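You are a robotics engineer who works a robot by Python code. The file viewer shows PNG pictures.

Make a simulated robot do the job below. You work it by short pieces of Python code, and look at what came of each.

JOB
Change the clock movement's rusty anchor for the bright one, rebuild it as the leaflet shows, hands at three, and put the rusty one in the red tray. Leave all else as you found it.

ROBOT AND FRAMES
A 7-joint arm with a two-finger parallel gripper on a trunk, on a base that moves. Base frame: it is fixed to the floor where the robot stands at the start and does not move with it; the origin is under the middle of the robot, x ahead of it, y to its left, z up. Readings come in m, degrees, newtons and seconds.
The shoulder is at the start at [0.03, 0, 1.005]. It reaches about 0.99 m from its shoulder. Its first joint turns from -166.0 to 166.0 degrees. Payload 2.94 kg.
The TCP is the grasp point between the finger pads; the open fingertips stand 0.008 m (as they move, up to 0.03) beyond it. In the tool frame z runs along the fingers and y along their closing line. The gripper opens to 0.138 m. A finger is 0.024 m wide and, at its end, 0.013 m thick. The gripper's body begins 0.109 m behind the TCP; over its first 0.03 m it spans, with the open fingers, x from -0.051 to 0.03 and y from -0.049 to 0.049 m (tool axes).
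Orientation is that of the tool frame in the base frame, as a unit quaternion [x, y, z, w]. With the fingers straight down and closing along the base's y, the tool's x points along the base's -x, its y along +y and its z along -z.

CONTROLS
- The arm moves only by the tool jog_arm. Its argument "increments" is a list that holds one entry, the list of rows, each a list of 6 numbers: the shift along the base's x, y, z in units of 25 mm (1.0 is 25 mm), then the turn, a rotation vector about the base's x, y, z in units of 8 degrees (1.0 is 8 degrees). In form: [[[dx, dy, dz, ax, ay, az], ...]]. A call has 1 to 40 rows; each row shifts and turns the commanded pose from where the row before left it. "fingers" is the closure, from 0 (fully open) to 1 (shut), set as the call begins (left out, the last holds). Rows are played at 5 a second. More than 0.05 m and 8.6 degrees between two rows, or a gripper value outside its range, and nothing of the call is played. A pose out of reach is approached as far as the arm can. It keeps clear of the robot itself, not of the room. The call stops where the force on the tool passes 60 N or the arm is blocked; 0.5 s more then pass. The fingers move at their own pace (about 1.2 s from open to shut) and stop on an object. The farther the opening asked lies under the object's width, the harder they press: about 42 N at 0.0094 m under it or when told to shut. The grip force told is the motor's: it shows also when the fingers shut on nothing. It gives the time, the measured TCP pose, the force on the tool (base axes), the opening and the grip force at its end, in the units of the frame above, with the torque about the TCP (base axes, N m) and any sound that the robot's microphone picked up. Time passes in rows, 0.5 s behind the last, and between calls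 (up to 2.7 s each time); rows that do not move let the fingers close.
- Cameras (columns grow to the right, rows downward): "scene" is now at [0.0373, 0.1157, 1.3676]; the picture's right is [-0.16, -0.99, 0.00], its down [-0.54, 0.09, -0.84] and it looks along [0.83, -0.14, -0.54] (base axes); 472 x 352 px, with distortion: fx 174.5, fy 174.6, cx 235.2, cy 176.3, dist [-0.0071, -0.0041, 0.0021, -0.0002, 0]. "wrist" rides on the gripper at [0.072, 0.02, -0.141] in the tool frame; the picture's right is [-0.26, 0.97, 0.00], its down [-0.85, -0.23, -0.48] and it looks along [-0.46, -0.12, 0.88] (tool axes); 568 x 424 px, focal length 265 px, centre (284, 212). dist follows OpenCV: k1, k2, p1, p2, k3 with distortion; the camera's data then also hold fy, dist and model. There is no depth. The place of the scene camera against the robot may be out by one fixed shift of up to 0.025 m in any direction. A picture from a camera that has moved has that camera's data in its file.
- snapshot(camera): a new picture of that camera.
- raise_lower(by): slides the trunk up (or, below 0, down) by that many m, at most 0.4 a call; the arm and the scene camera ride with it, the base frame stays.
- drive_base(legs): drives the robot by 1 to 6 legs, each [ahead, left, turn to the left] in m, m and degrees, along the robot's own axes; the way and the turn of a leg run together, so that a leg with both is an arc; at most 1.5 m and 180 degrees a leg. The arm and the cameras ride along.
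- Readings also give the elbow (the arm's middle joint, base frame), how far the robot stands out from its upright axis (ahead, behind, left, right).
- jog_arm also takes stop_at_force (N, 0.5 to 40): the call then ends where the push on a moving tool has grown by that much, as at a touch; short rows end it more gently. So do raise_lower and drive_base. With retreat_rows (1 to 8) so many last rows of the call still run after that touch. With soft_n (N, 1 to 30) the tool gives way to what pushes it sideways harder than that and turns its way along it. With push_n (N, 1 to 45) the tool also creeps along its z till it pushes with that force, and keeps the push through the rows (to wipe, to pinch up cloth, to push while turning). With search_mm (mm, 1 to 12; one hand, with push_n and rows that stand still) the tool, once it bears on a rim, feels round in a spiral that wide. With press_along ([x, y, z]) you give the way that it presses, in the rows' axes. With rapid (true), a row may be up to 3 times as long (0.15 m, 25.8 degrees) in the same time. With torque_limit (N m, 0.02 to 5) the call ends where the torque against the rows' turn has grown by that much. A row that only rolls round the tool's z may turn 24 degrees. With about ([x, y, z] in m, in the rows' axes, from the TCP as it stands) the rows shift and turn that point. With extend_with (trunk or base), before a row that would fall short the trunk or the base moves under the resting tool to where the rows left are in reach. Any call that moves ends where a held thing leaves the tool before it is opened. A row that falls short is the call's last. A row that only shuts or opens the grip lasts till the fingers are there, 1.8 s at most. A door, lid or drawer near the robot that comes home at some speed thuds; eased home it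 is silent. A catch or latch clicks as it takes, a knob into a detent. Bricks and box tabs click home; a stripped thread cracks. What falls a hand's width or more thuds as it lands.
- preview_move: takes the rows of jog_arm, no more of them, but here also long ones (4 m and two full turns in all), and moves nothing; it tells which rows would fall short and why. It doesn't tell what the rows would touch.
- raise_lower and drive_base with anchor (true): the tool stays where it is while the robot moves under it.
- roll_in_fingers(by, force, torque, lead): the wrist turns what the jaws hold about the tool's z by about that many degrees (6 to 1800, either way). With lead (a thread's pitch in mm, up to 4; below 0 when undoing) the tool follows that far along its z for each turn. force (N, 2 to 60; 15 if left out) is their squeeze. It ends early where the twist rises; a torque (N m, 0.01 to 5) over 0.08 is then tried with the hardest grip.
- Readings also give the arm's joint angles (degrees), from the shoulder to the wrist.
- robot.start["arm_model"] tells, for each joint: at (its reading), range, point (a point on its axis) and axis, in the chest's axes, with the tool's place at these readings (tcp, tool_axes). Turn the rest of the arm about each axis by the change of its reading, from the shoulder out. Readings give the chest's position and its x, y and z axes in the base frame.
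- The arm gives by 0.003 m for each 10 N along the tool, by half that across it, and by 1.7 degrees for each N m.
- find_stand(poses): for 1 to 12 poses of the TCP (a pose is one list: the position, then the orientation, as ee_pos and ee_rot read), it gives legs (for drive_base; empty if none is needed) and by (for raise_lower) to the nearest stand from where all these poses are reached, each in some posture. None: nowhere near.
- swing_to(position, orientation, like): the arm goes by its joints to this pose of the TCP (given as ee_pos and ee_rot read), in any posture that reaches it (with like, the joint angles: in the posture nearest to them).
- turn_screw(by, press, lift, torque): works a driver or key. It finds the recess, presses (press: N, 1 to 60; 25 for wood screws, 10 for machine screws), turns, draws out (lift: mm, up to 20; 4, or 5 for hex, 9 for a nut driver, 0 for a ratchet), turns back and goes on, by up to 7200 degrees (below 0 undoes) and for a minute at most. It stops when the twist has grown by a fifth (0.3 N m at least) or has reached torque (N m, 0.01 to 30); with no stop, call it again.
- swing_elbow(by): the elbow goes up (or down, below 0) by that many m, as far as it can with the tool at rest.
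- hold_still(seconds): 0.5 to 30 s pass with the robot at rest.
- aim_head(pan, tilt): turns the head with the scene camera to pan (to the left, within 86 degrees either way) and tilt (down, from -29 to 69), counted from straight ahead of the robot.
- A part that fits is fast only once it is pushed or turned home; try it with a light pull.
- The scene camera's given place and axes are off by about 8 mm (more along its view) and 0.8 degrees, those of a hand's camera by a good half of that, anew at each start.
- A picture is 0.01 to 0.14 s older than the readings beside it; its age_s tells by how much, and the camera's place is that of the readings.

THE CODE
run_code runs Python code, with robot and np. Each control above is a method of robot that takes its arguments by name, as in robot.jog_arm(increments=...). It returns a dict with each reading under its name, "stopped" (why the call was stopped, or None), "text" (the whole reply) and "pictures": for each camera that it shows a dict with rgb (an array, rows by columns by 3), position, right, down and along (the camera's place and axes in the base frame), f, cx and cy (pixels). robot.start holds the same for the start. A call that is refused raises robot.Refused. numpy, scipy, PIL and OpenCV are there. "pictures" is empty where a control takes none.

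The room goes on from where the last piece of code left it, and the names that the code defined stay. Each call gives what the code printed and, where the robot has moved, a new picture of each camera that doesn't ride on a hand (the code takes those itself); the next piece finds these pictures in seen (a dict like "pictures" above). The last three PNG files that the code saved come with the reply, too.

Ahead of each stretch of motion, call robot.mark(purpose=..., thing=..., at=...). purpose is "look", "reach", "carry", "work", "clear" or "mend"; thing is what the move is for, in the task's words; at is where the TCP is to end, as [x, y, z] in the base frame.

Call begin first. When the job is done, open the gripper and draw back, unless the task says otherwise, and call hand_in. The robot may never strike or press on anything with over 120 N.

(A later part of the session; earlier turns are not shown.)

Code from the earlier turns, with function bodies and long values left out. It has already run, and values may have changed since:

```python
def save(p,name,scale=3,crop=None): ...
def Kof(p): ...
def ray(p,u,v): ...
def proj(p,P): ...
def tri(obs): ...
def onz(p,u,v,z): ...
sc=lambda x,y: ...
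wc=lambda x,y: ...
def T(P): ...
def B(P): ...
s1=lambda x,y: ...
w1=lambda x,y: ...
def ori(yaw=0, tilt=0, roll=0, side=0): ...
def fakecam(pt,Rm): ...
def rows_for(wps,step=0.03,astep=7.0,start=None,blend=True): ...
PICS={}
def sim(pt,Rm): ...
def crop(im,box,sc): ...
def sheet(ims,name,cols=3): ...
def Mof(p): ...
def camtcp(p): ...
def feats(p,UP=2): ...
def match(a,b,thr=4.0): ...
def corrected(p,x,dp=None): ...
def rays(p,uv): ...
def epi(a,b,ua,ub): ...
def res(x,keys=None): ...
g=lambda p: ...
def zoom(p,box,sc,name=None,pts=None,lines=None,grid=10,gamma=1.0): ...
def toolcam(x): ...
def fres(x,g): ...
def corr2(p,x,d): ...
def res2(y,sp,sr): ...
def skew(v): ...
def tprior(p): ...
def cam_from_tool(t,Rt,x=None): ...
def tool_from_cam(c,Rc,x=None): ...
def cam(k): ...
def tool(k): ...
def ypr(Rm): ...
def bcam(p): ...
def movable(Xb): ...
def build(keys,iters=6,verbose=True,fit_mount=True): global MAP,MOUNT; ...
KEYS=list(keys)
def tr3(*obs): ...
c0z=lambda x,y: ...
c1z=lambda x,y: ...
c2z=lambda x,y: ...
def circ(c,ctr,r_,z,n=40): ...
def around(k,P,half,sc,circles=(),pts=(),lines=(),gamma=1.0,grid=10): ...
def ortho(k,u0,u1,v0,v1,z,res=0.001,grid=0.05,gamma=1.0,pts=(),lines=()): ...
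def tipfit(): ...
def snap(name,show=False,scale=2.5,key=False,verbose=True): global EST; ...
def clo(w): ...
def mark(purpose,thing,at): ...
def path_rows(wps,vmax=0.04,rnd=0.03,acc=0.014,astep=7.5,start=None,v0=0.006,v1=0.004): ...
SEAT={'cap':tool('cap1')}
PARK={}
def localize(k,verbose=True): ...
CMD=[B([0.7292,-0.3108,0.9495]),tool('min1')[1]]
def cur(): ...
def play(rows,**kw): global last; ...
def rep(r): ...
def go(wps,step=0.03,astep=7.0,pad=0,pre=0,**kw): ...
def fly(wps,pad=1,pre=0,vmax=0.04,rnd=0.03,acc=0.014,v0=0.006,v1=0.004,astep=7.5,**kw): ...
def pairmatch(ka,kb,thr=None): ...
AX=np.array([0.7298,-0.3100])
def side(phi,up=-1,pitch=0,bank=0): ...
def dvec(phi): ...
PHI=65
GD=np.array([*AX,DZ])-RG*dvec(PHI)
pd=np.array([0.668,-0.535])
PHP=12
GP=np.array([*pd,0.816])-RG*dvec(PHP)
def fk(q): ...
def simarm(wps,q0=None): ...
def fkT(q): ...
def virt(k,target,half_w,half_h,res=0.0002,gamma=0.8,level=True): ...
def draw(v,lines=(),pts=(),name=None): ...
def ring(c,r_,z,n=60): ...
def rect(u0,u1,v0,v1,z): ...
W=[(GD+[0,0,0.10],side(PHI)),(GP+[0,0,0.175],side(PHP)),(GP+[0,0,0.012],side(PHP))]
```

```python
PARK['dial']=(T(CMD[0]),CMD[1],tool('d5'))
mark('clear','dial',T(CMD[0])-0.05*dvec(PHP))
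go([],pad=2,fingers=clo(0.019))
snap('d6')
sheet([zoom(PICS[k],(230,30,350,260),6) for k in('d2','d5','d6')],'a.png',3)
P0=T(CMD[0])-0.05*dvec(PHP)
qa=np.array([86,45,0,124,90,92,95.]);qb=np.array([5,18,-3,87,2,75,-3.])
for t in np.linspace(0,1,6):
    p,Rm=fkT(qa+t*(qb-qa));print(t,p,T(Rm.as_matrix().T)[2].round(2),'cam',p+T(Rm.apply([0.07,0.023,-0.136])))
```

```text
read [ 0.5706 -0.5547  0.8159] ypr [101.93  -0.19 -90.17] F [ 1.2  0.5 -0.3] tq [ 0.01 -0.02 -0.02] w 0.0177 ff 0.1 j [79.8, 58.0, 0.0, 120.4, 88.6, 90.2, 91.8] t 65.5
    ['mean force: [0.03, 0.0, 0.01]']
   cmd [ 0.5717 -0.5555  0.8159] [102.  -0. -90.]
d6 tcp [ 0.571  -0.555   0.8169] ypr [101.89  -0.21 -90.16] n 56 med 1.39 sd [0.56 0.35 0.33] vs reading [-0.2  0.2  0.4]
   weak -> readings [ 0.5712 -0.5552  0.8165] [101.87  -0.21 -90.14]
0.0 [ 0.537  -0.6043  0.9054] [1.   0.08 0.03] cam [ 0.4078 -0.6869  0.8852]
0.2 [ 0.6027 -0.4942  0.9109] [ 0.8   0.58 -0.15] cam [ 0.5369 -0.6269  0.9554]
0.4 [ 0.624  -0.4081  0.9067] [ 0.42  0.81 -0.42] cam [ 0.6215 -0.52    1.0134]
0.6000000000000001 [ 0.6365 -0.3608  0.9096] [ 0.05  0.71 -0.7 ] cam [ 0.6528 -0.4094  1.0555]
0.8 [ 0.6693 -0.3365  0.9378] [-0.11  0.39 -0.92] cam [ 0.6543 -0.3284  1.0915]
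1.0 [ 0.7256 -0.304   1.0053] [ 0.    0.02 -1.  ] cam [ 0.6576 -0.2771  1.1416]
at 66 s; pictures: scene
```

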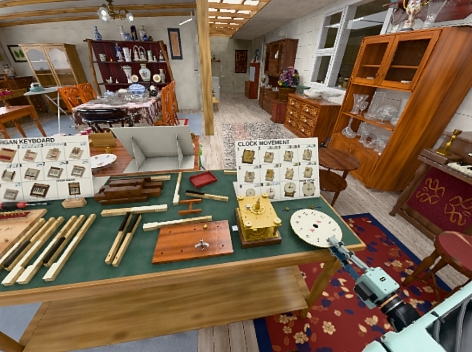

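View /workdir/runs/start0/a.png

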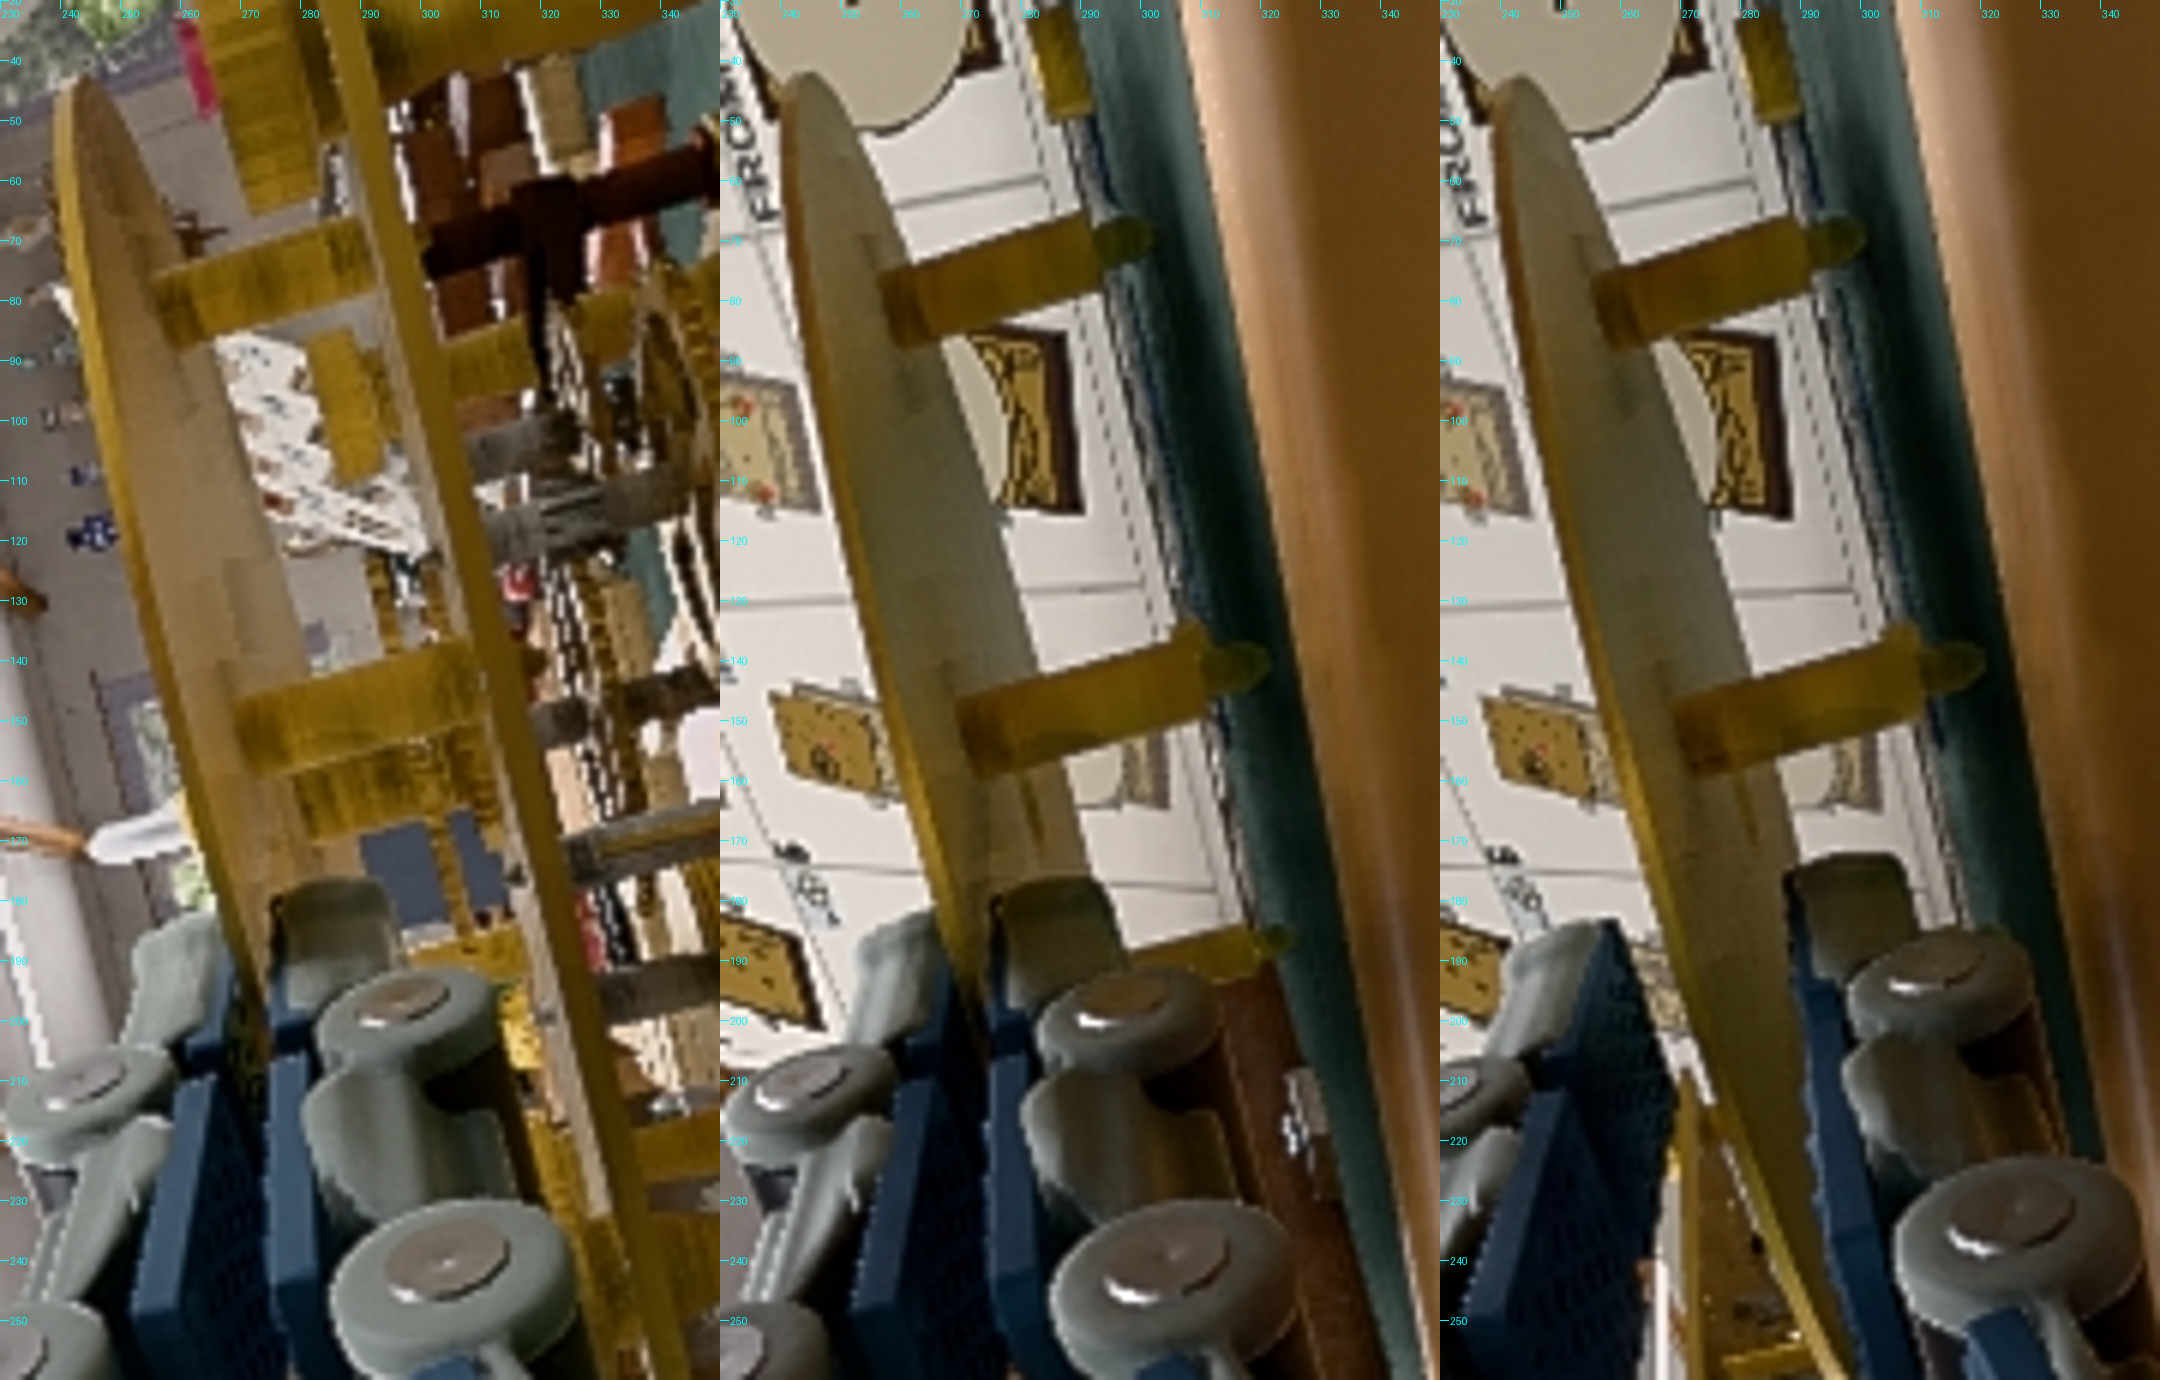

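```python
o1=fkT(qa+0.3*(qb-qa))[1];o2=fkT(qa+0.65*(qb-qa))[1]
W=[(P0,side(PHP)),([0.535,-0.565,0.90],side(PHP+5)),([0.61,-0.46,0.965],o1),([0.675,-0.365,1.0],o2),([*AX,0.995],ori())]
print(robot.preview_move(increments=[path_rows(W,rnd=[0.012,0.03,0.04,0.04],astep=8)])['text'])
mark('reach','hour wheel',[*AX,0.93])
fly(W,rnd=[0.012,0.03,0.04,0.04],astep=8)
snap('hw0',show=True,key=True)
ortho('hw0',0.63,0.83,-0.40,-0.22,0.8755,0.00016,0.02,gamma=0.9).save('a.png')
```

```text
every row is in reach
read [ 0.7306 -0.3099  0.9972] ypr [-0.21  0.15 -0.21] F [ 0.3  0.4 -0.5] tq [-0.03 -0.   -0.02] w 0.0177 ff 0.6 j [29.1, 20.9, 28.8, 87.0, -10.4, 74.7, 1.2] t 73.1
   cmd [ 0.7298 -0.31    0.995 ] [-0. -0.  0.]
hw0 tcp [ 0.7297 -0.3097  0.9969] ypr [-0.08  0.08 -0.12] n 537 med 0.29 sd [0.05 0.07 0.05] vs reading [-0.8 -0.2 -0.3]
at 73 s; pictures: scene, hw0.png, a.png
```

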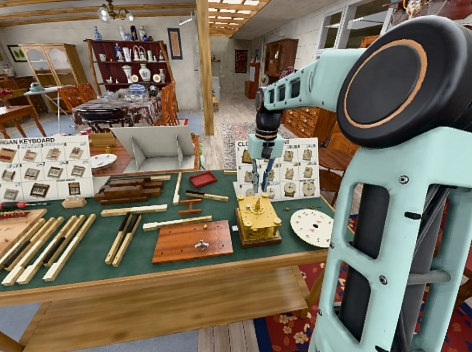

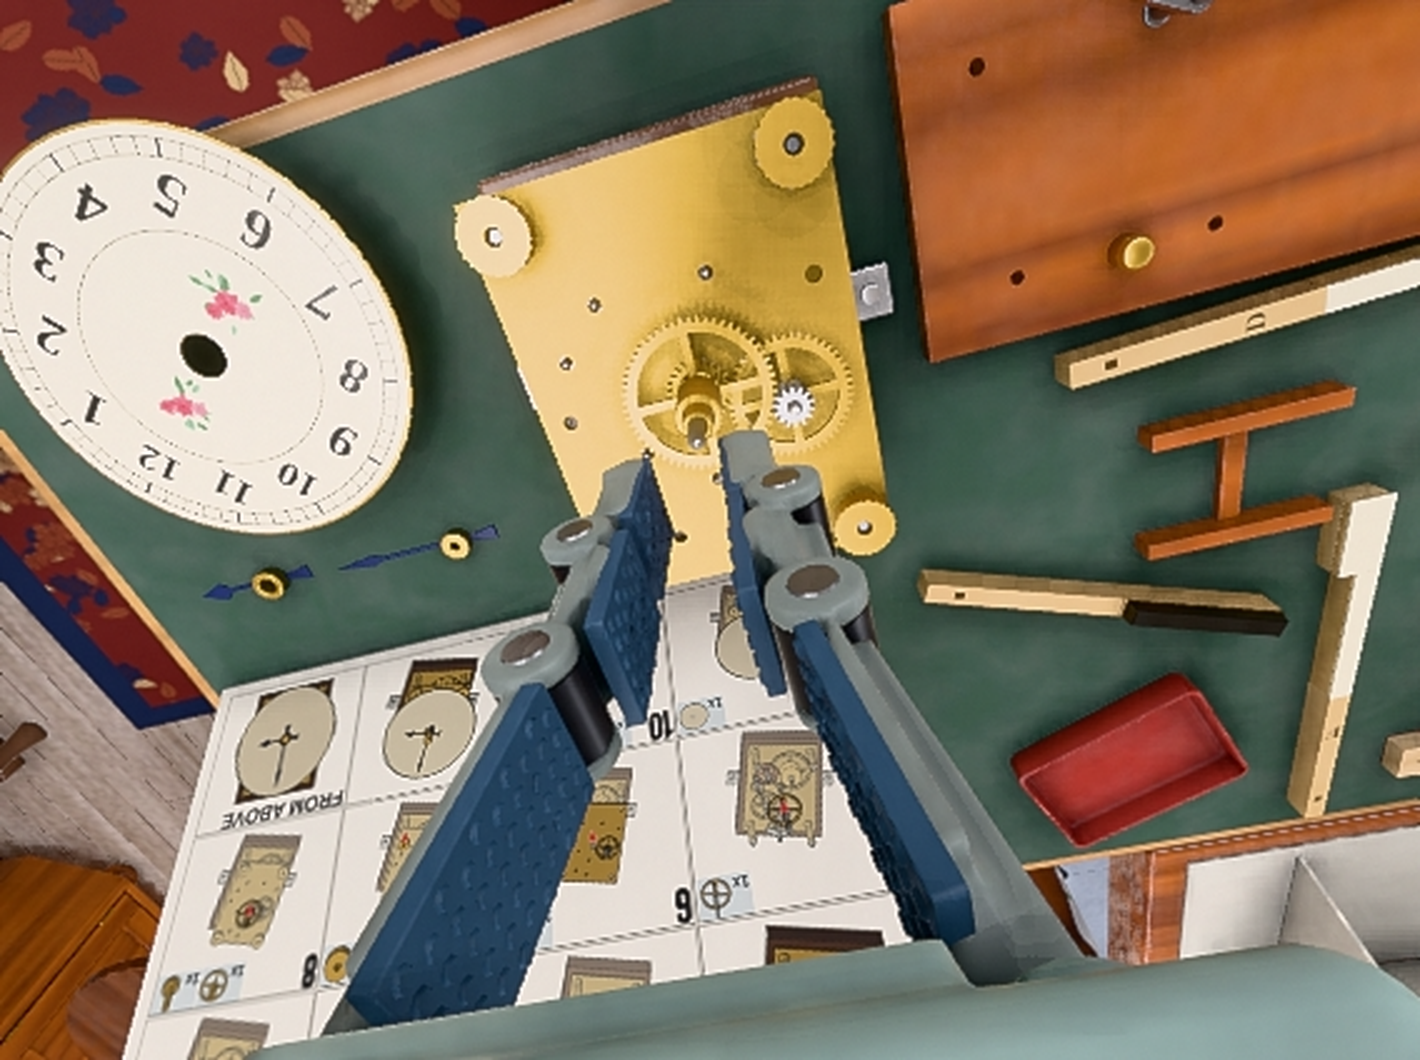

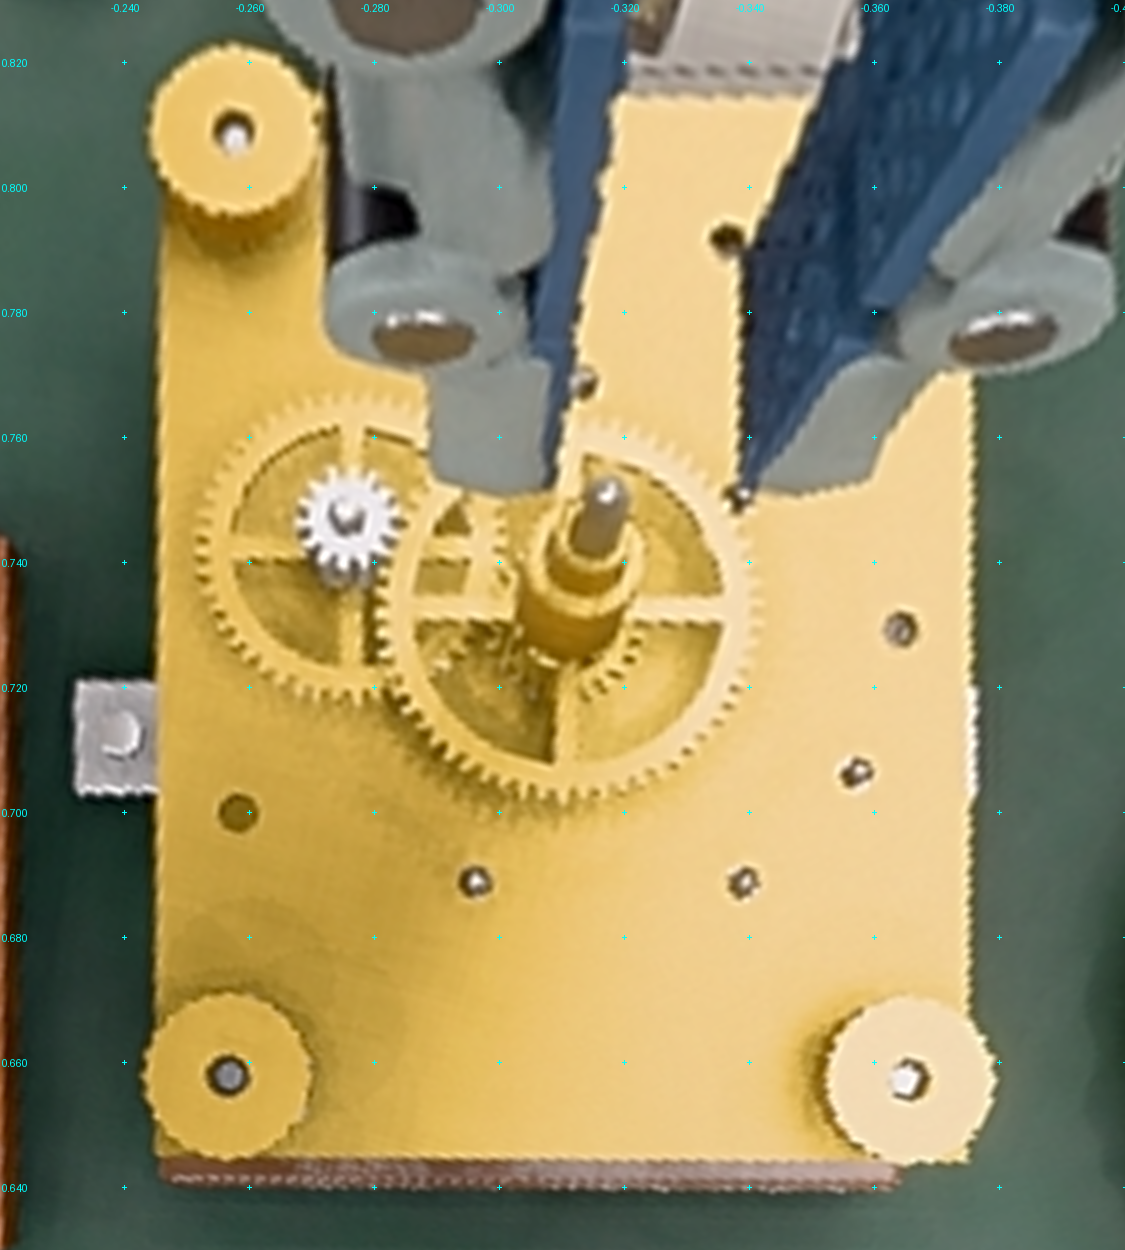

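```python
KEYS.remove('d0');KEYS.remove('d1');build(KEYS)
NUT={'nl':np.array([0.6566,-0.2572]),'nr':np.array([0.6566,-0.3632]),'fl':np.array([0.8026,-0.2572]),'fr':np.array([0.8026,-0.3632])}
sheet([around('hw0',[*AX,0.91],22,16,[(AX,0.0085,0.908),(AX,0.005,0.92),(AX,0.0085,0.885)],pts=[[*AX,0.938]]),around('hw0',[*AX,0.91],22,16)]+[around('hw0',[*NUT[k],0.888],22,16,[(NUT[k],0.0125,0.888)],pts=[[*NUT[k],0.888]]) for k in('nl','nr')],'a.png',2)
v=virt('d3',[*AX,0.895],0.04,0.03,0.00008);draw(v,[ring(AX,0.0085,0.908),ring(AX,0.03,0.885),ring(AX,0.012,0.8775)],name='b.png')
```

```text
landmarks 2608 obs 7191 med 0.101 mount [ 3.8098 -1.3129  5.1698] [ 0.4987 -0.0219  0.3948] cam in tool [ 0.0697  0.0228 -0.1358] sd [0.3118 0.494  0.5342]
at 73 s; pictures: a.png, b.png
```

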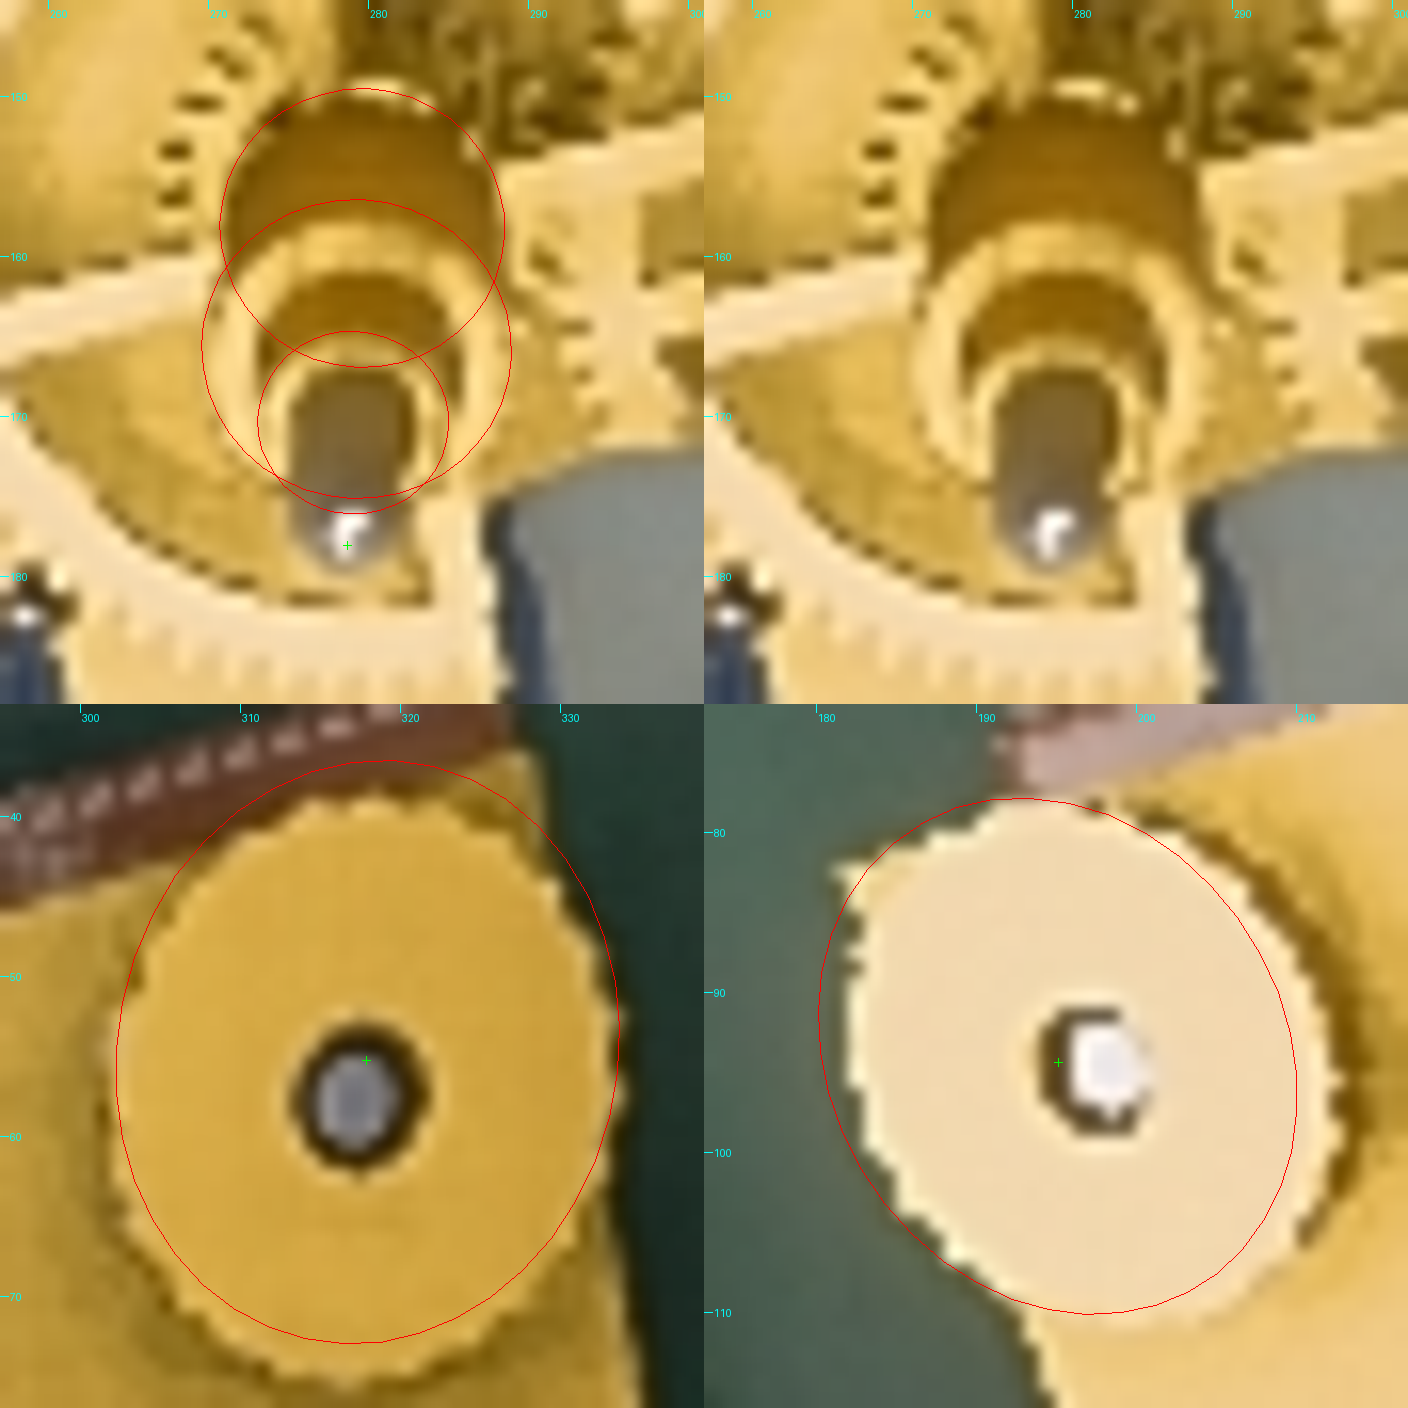

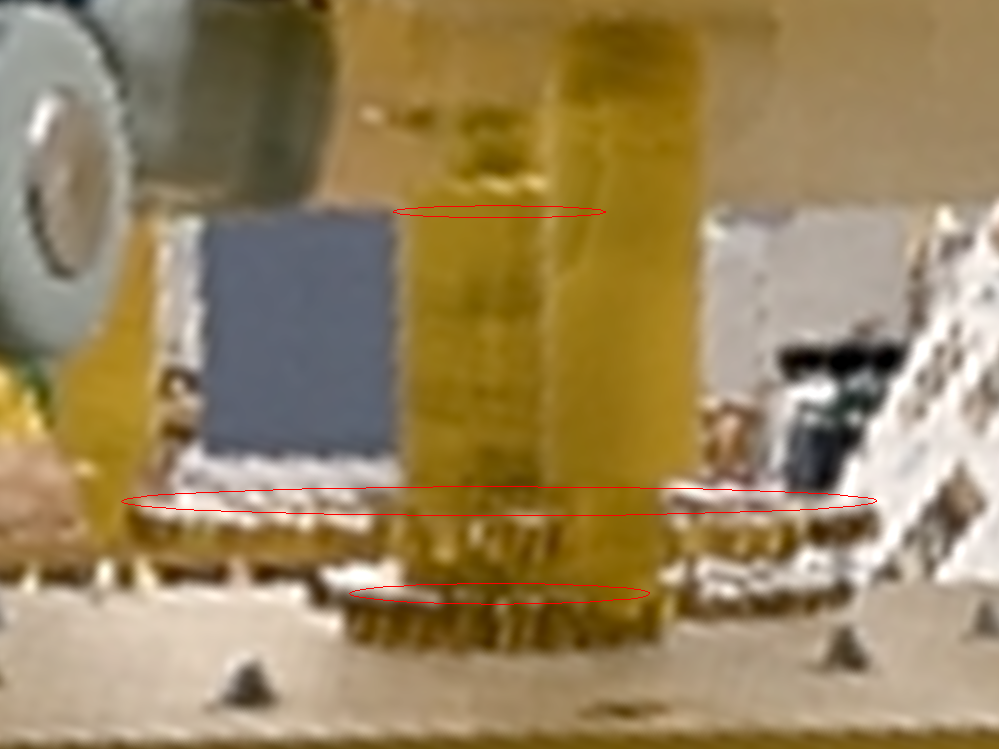

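```python
NUT={'nl':np.array([0.6577,-0.258]),'nr':np.array([0.6577,-0.362]),'fl':np.array([0.8017,-0.258]),'fr':np.array([0.8017,-0.362])}
fly([([*AX,0.927],ori())],vmax=0.016,pre=1,fingers=clo(0.030))
snap('hw1')
around('hw1',[*AX,0.905],60,8,[(AX,0.008,0.910)],pts=[[*AX,0.938]]).save('a.png')
```

```text
read [ 0.73   -0.3082  0.9289] ypr [-0.21  0.15 -0.21] F [-1.  -0.2  0.4] tq [ 0.03 -0.01  0.01] w 0.0289 ff 0.0 j [28.1, 23.9, 27.4, 94.3, -12.0, 64.8, 2.7] t 75.0
   cmd [ 0.7298 -0.31    0.927 ] [ 0.  0. -0.]
hw1 tcp [ 0.7295 -0.3089  0.9296] ypr [-0.08  0.11 -0.12] n 456 med 0.36 sd [0.06 0.06 0.07] vs reading [-0.2 -0.4  0.5]
at 75 s; pictures: scene, a.png
```

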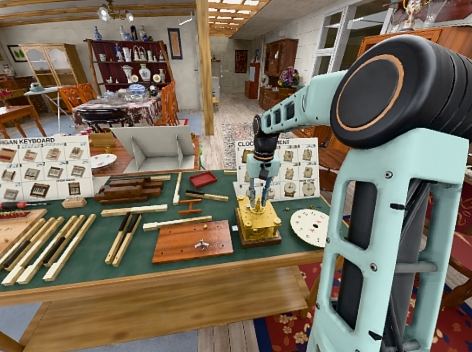

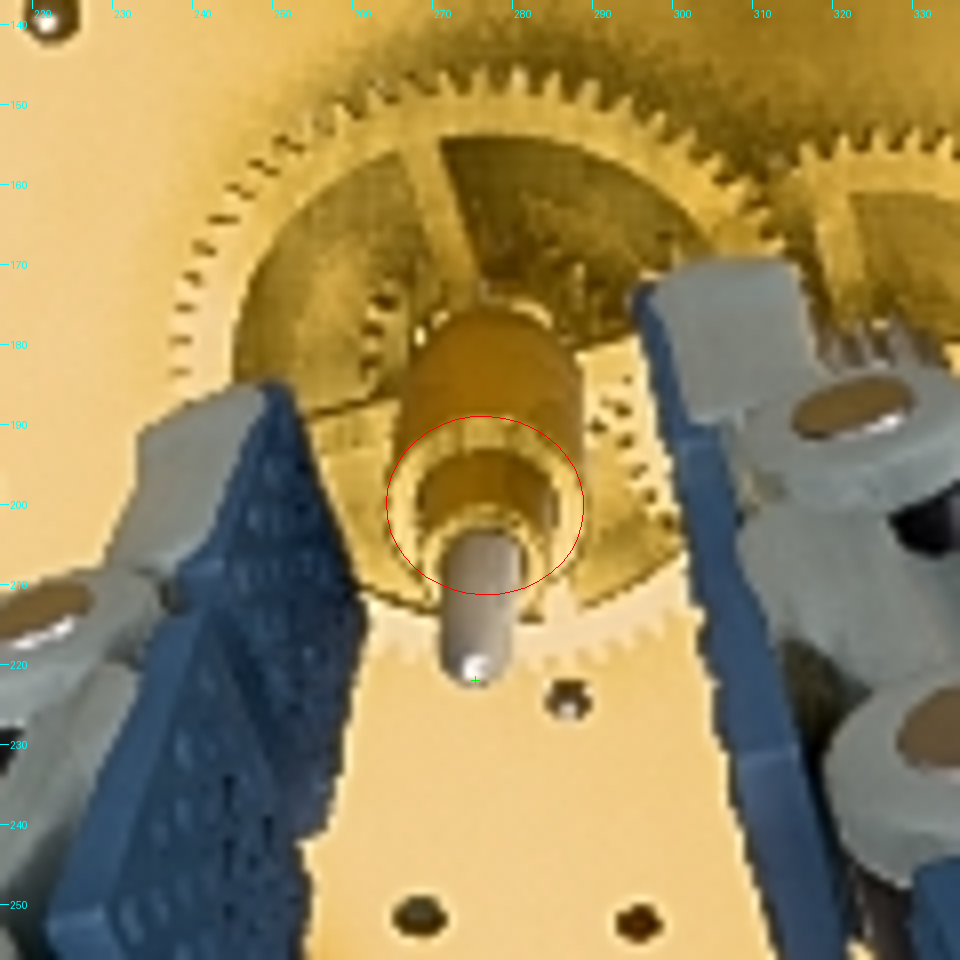

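```python
def sync(k,gain=1.0):
    CMD[0]=CMD[0]+gain*(B(tool(k)[0])-CMD[0])
sync('hw1')
go([([*AX,0.927],ori())],pad=3,fingers=clo(0.007))
snap('hw2'); SEAT['hw']=(T(CMD[0]),CMD[1],tool('hw2'))
mark('work','hour wheel',[*AX,0.945])
go([([*AX,0.945],ori())],step=0.003,stop_at_force=10)
snap('hw3')
sheet([zoom(PICS[k],(225,130,335,240),7.5) for k in ('hw2','hw3')],'a.png',2)
```

```text
read [ 0.7293 -0.3116  0.9274] ypr [-0.2   0.03 -0.23] F [ 0.2 -0.5  2.3] tq [-0.   -0.04  0.04] w 0.017 ff 41.4 j [28.2, 24.0, 27.3, 94.6, -12.0, 64.4, 2.6] t 75.8
    ['mean force: [0.13, -0.18, 1.6]']
   cmd [ 0.7298 -0.31    0.927 ] [0. 0. 0.]
hw2 tcp [ 0.7293 -0.3101  0.927 ] ypr [-0.08  0.03 -0.13] n 462 med 0.36 sd [0.06 0.06 0.06] vs reading [ 0.   0.7 -0.3]
read [ 0.7305 -0.3104  0.9444] ypr [-0.21  0.15 -0.21] F [-0.6  0.6 -0.6] tq [-0.01 -0.03  0.02] w 0.017 ff 41.6 j [28.3, 23.0, 27.4, 92.8, -11.4, 67.0, 2.0] t 77.4
   cmd [ 0.7298 -0.31    0.945 ] [0. 0. 0.]
hw3 tcp [ 0.7297 -0.3104  0.9447] ypr [-0.08  0.09 -0.13] n 577 med 0.29 sd [0.05 0.05 0.05] vs reading [-0.4  0.2 -0. ]
at 77 s; pictures: scene, a.png
```

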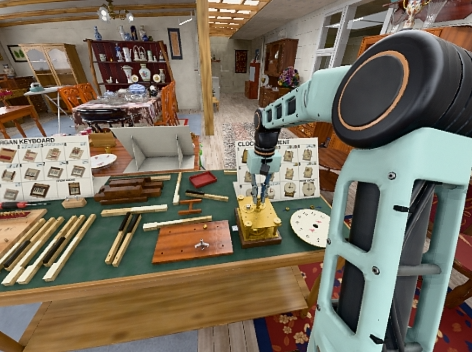

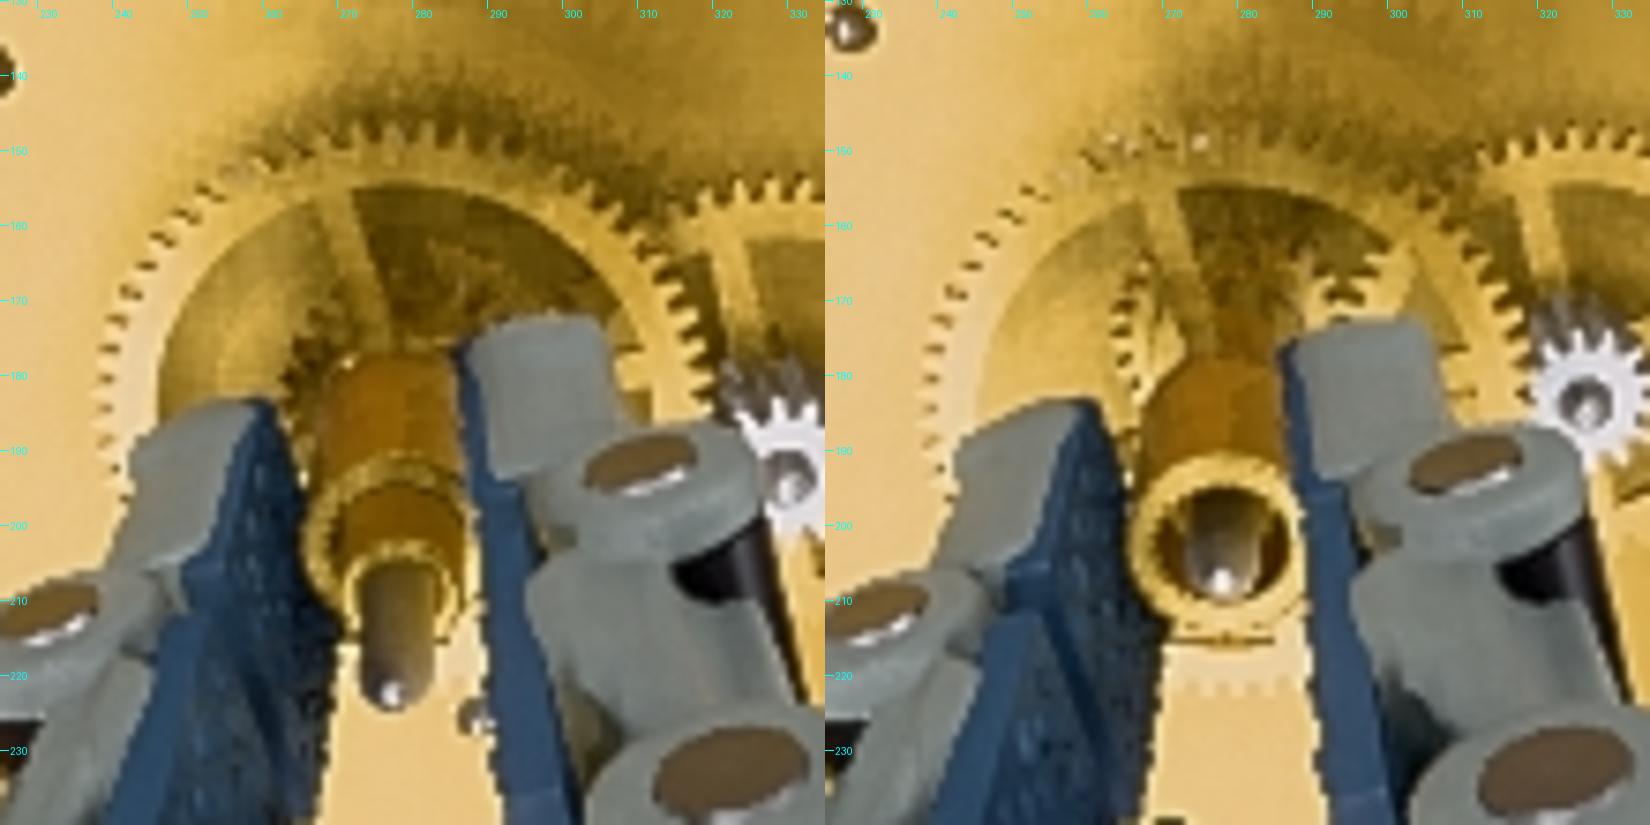

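```python
pw=[0.733,-0.163]
mark('carry','hour wheel',[*pw,0.84])
fly([([*AX,1.025],ori()),([*pw,1.0],ori()),([*pw,0.849],ori())],rnd=[0.03,0.05])
go([([*pw,0.832],ori())],step=0.002,stop_at_force=2.5)
snap('hw4'); PARK['hw']=(T(CMD[0]),CMD[1],tool('hw4'))
mark('clear','hour wheel',[*pw,0.89])
go([],pad=2,fingers=clo(0.027))
snap('hw5',show=True)
mark('reach','cannon pinion',[*AX,0.93])
fly([([*pw,0.99],ori()),([*AX,1.005],ori()),([*AX,0.932],ori())],rnd=[0.05,0.03])
snap('cp0',key=True)
around('cp0',[*AX,0.90],70,8,[(AX,0.005,0.920)],pts=[[*AX,0.938]]).save('a.png')
```

```text
read [ 0.7325 -0.1641  0.8474] ypr [-0.21  0.15 -0.21] F [-0.3  0.1 -1. ] tq [ 0.    0.01 -0.01] w 0.017 ff 41.5 j [13.0, 31.4, 29.9, 98.6, -18.6, 55.1, 24.4] t 80.0
   cmd [ 0.733 -0.163  0.849] [ 0.  0. -0.]
read [ 0.7327 -0.1643  0.8375] ypr [-0.2   0.03 -0.23] F [-0.2  0.3 -0.5] tq [ 0.02 -0.03 -0.03] w 0.017 ff 41.8 j [12.6, 32.2, 29.5, 99.0, -19.0, 53.9, 24.7] t 81.9
    ["stopped in row 7: the force on the tool changed by as much as was asked; the commanded pose now lies on the row's line, as far along as the tool got"]
   cmd [ 0.733  -0.163   0.8375] [ 0.  0. -0.]
hw4 tcp [ 0.7329 -0.1638  0.8387] ypr [-0.14  0.06 -0.18] n 50 med 1.34 sd [0.17 0.19 0.21] vs reading [ 0.3 -0.3  0.5]
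read [ 0.7326 -0.1643  0.8375] ypr [-0.2   0.03 -0.23] F [ 0.2  1.  -0.3] tq [ 0.01 -0.03  0.01] w 0.0259 ff 0.5 j [12.6, 32.2, 29.5, 99.0, -19.0, 53.9, 24.7] t 82.7
    ['mean force: [-0.18, -0.39, 0.14]']
   cmd [ 0.733  -0.163   0.8375] [ 0.  0. -0.]
hw5 tcp [ 0.7329 -0.1639  0.8386] ypr [-0.15  0.05 -0.18] n 46 med 1.49 sd [0.17 0.2  0.21] vs reading [ 0.4 -0.3  0.5]
read [ 0.7314 -0.3124  0.9334] ypr [-0.21  0.15 -0.21] F [ 0.2  0.2 -0.3] tq [-0.01 -0.02  0.  ] w 0.0259 ff 0.1 j [29.2, 24.1, 28.6, 93.5, -12.5, 65.7, 2.7] t 85.2
   cmd [ 0.7298 -0.31    0.932 ] [0. 0. 0.]
cp0 tcp [ 0.7311 -0.3117  0.9326] ypr [-0.05  0.14 -0.11] n 503 med 0.34 sd [0.06 0.06 0.06] vs reading [-0.2 -0.5 -0.2]
at 85 s; pictures: scene, hw5.png, a.png
```

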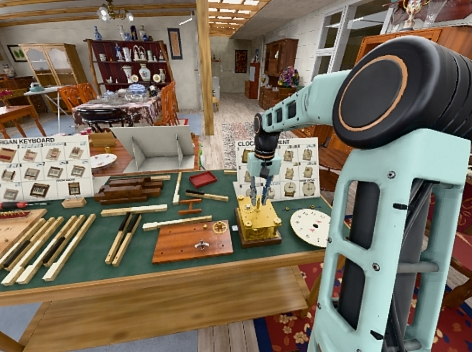

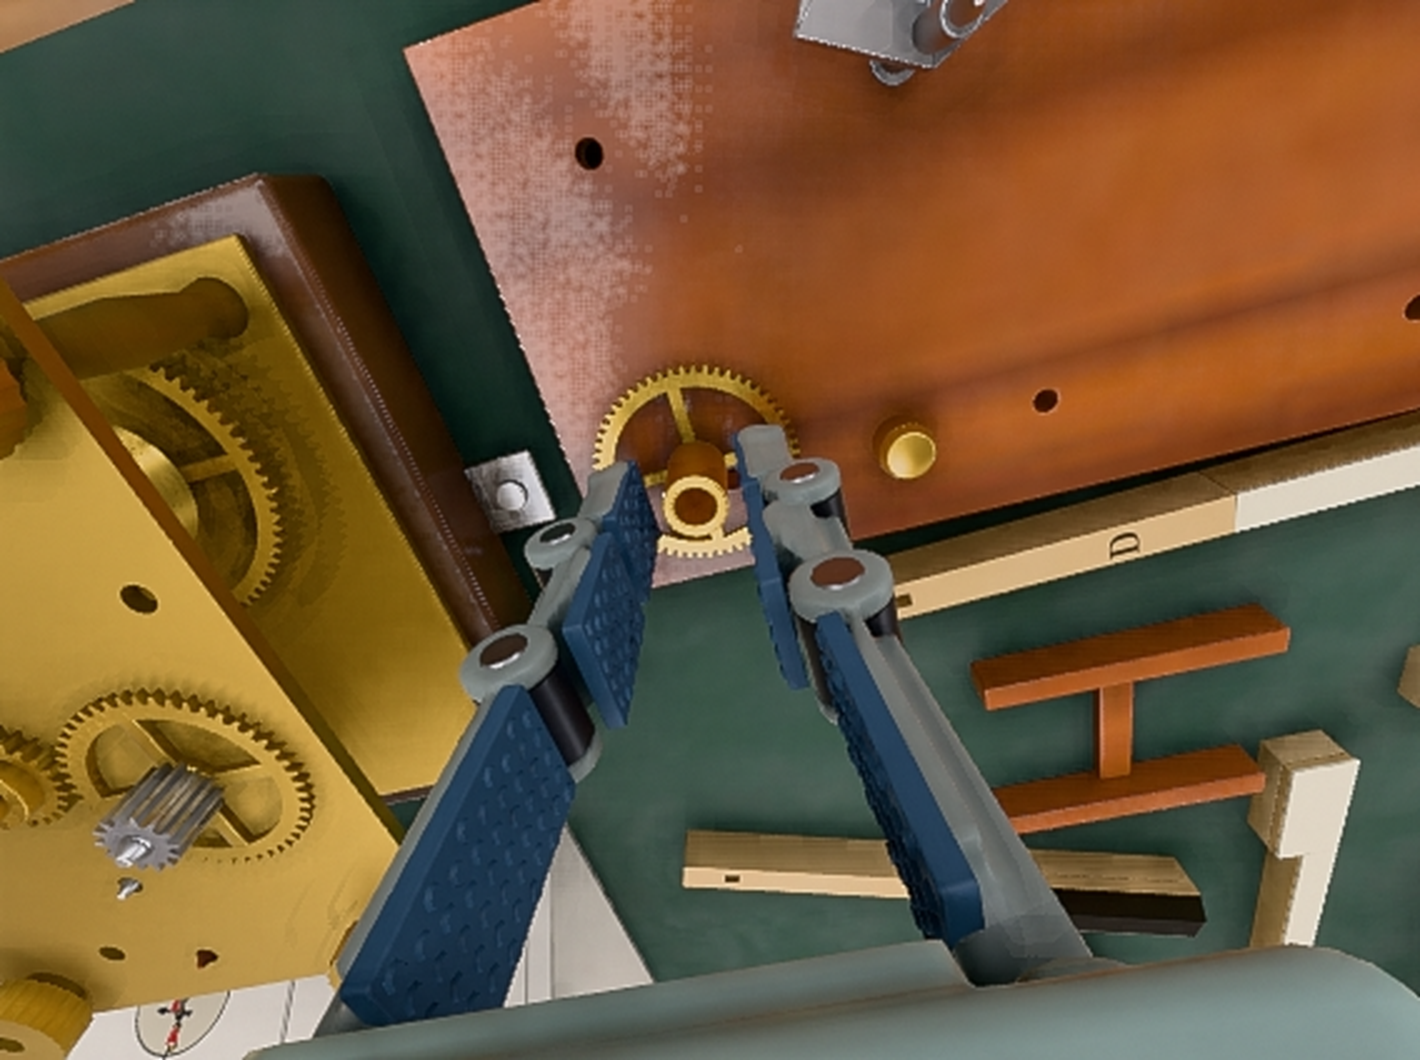

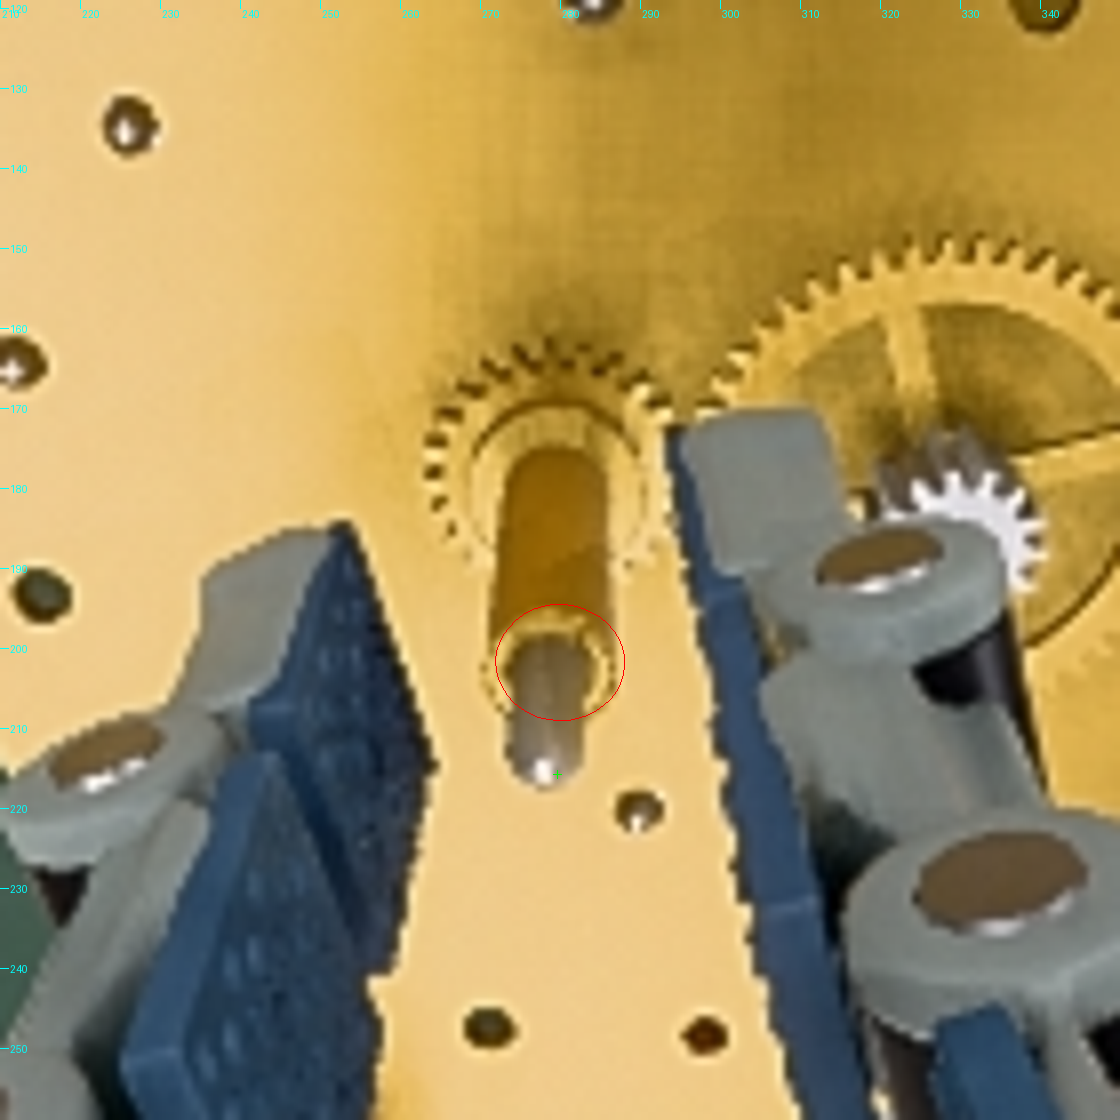

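```python
sync('cp0',0.7)
go([([0.7298,-0.3103,0.932],ori())],pad=3,fingers=clo(0.003))
snap('cp1'); SEAT['cp']=(T(CMD[0]),CMD[1],tool('cp1'))
mark('work','cannon pinion',[*AX,0.95])
go([([0.7298,-0.3103,0.948],ori())],step=0.003,stop_at_force=10)
snap('cp2')
sheet([zoom(PICS[k],(225,130,335,240),7.5) for k in ('cp1','cp2')],'a.png',2)
```

```text
read [ 0.7301 -0.3105  0.9327] ypr [-0.21  0.15 -0.21] F [ 0.1  0.2 -0.4] tq [0.02 0.01 0.05] w 0.0105 ff 41.9 j [29.2, 23.9, 28.6, 93.9, -12.4, 65.5, 2.9] t 86.0
    ['mean force: [0.19, -0.24, 0.01]']
   cmd [ 0.7298 -0.3103  0.932 ] [0. 0. 0.]
cp1 tcp [ 0.7295 -0.31    0.9324] ypr [-0.05  0.1  -0.12] n 459 med 0.34 sd [0.06 0.06 0.06] vs reading [-0.7  0.3 -0.5]
read [ 0.7301 -0.311   0.9493] ypr [-0.21  0.15 -0.21] F [-0.3  0.4 -0.9] tq [ 0.01 -0.02  0.  ] w 0.0105 ff 41.9 j [29.2, 22.9, 28.7, 92.4, -11.8, 67.7, 2.4] t 87.6
   cmd [ 0.7298 -0.3103  0.948 ] [0. 0. 0.]
cp2 tcp [ 0.7294 -0.3099  0.9485] ypr [-0.06  0.09 -0.1 ] n 526 med 0.29 sd [0.05 0.06 0.05] vs reading [-0.4  0.7 -0.9]
at 88 s; pictures: scene, a.png
```

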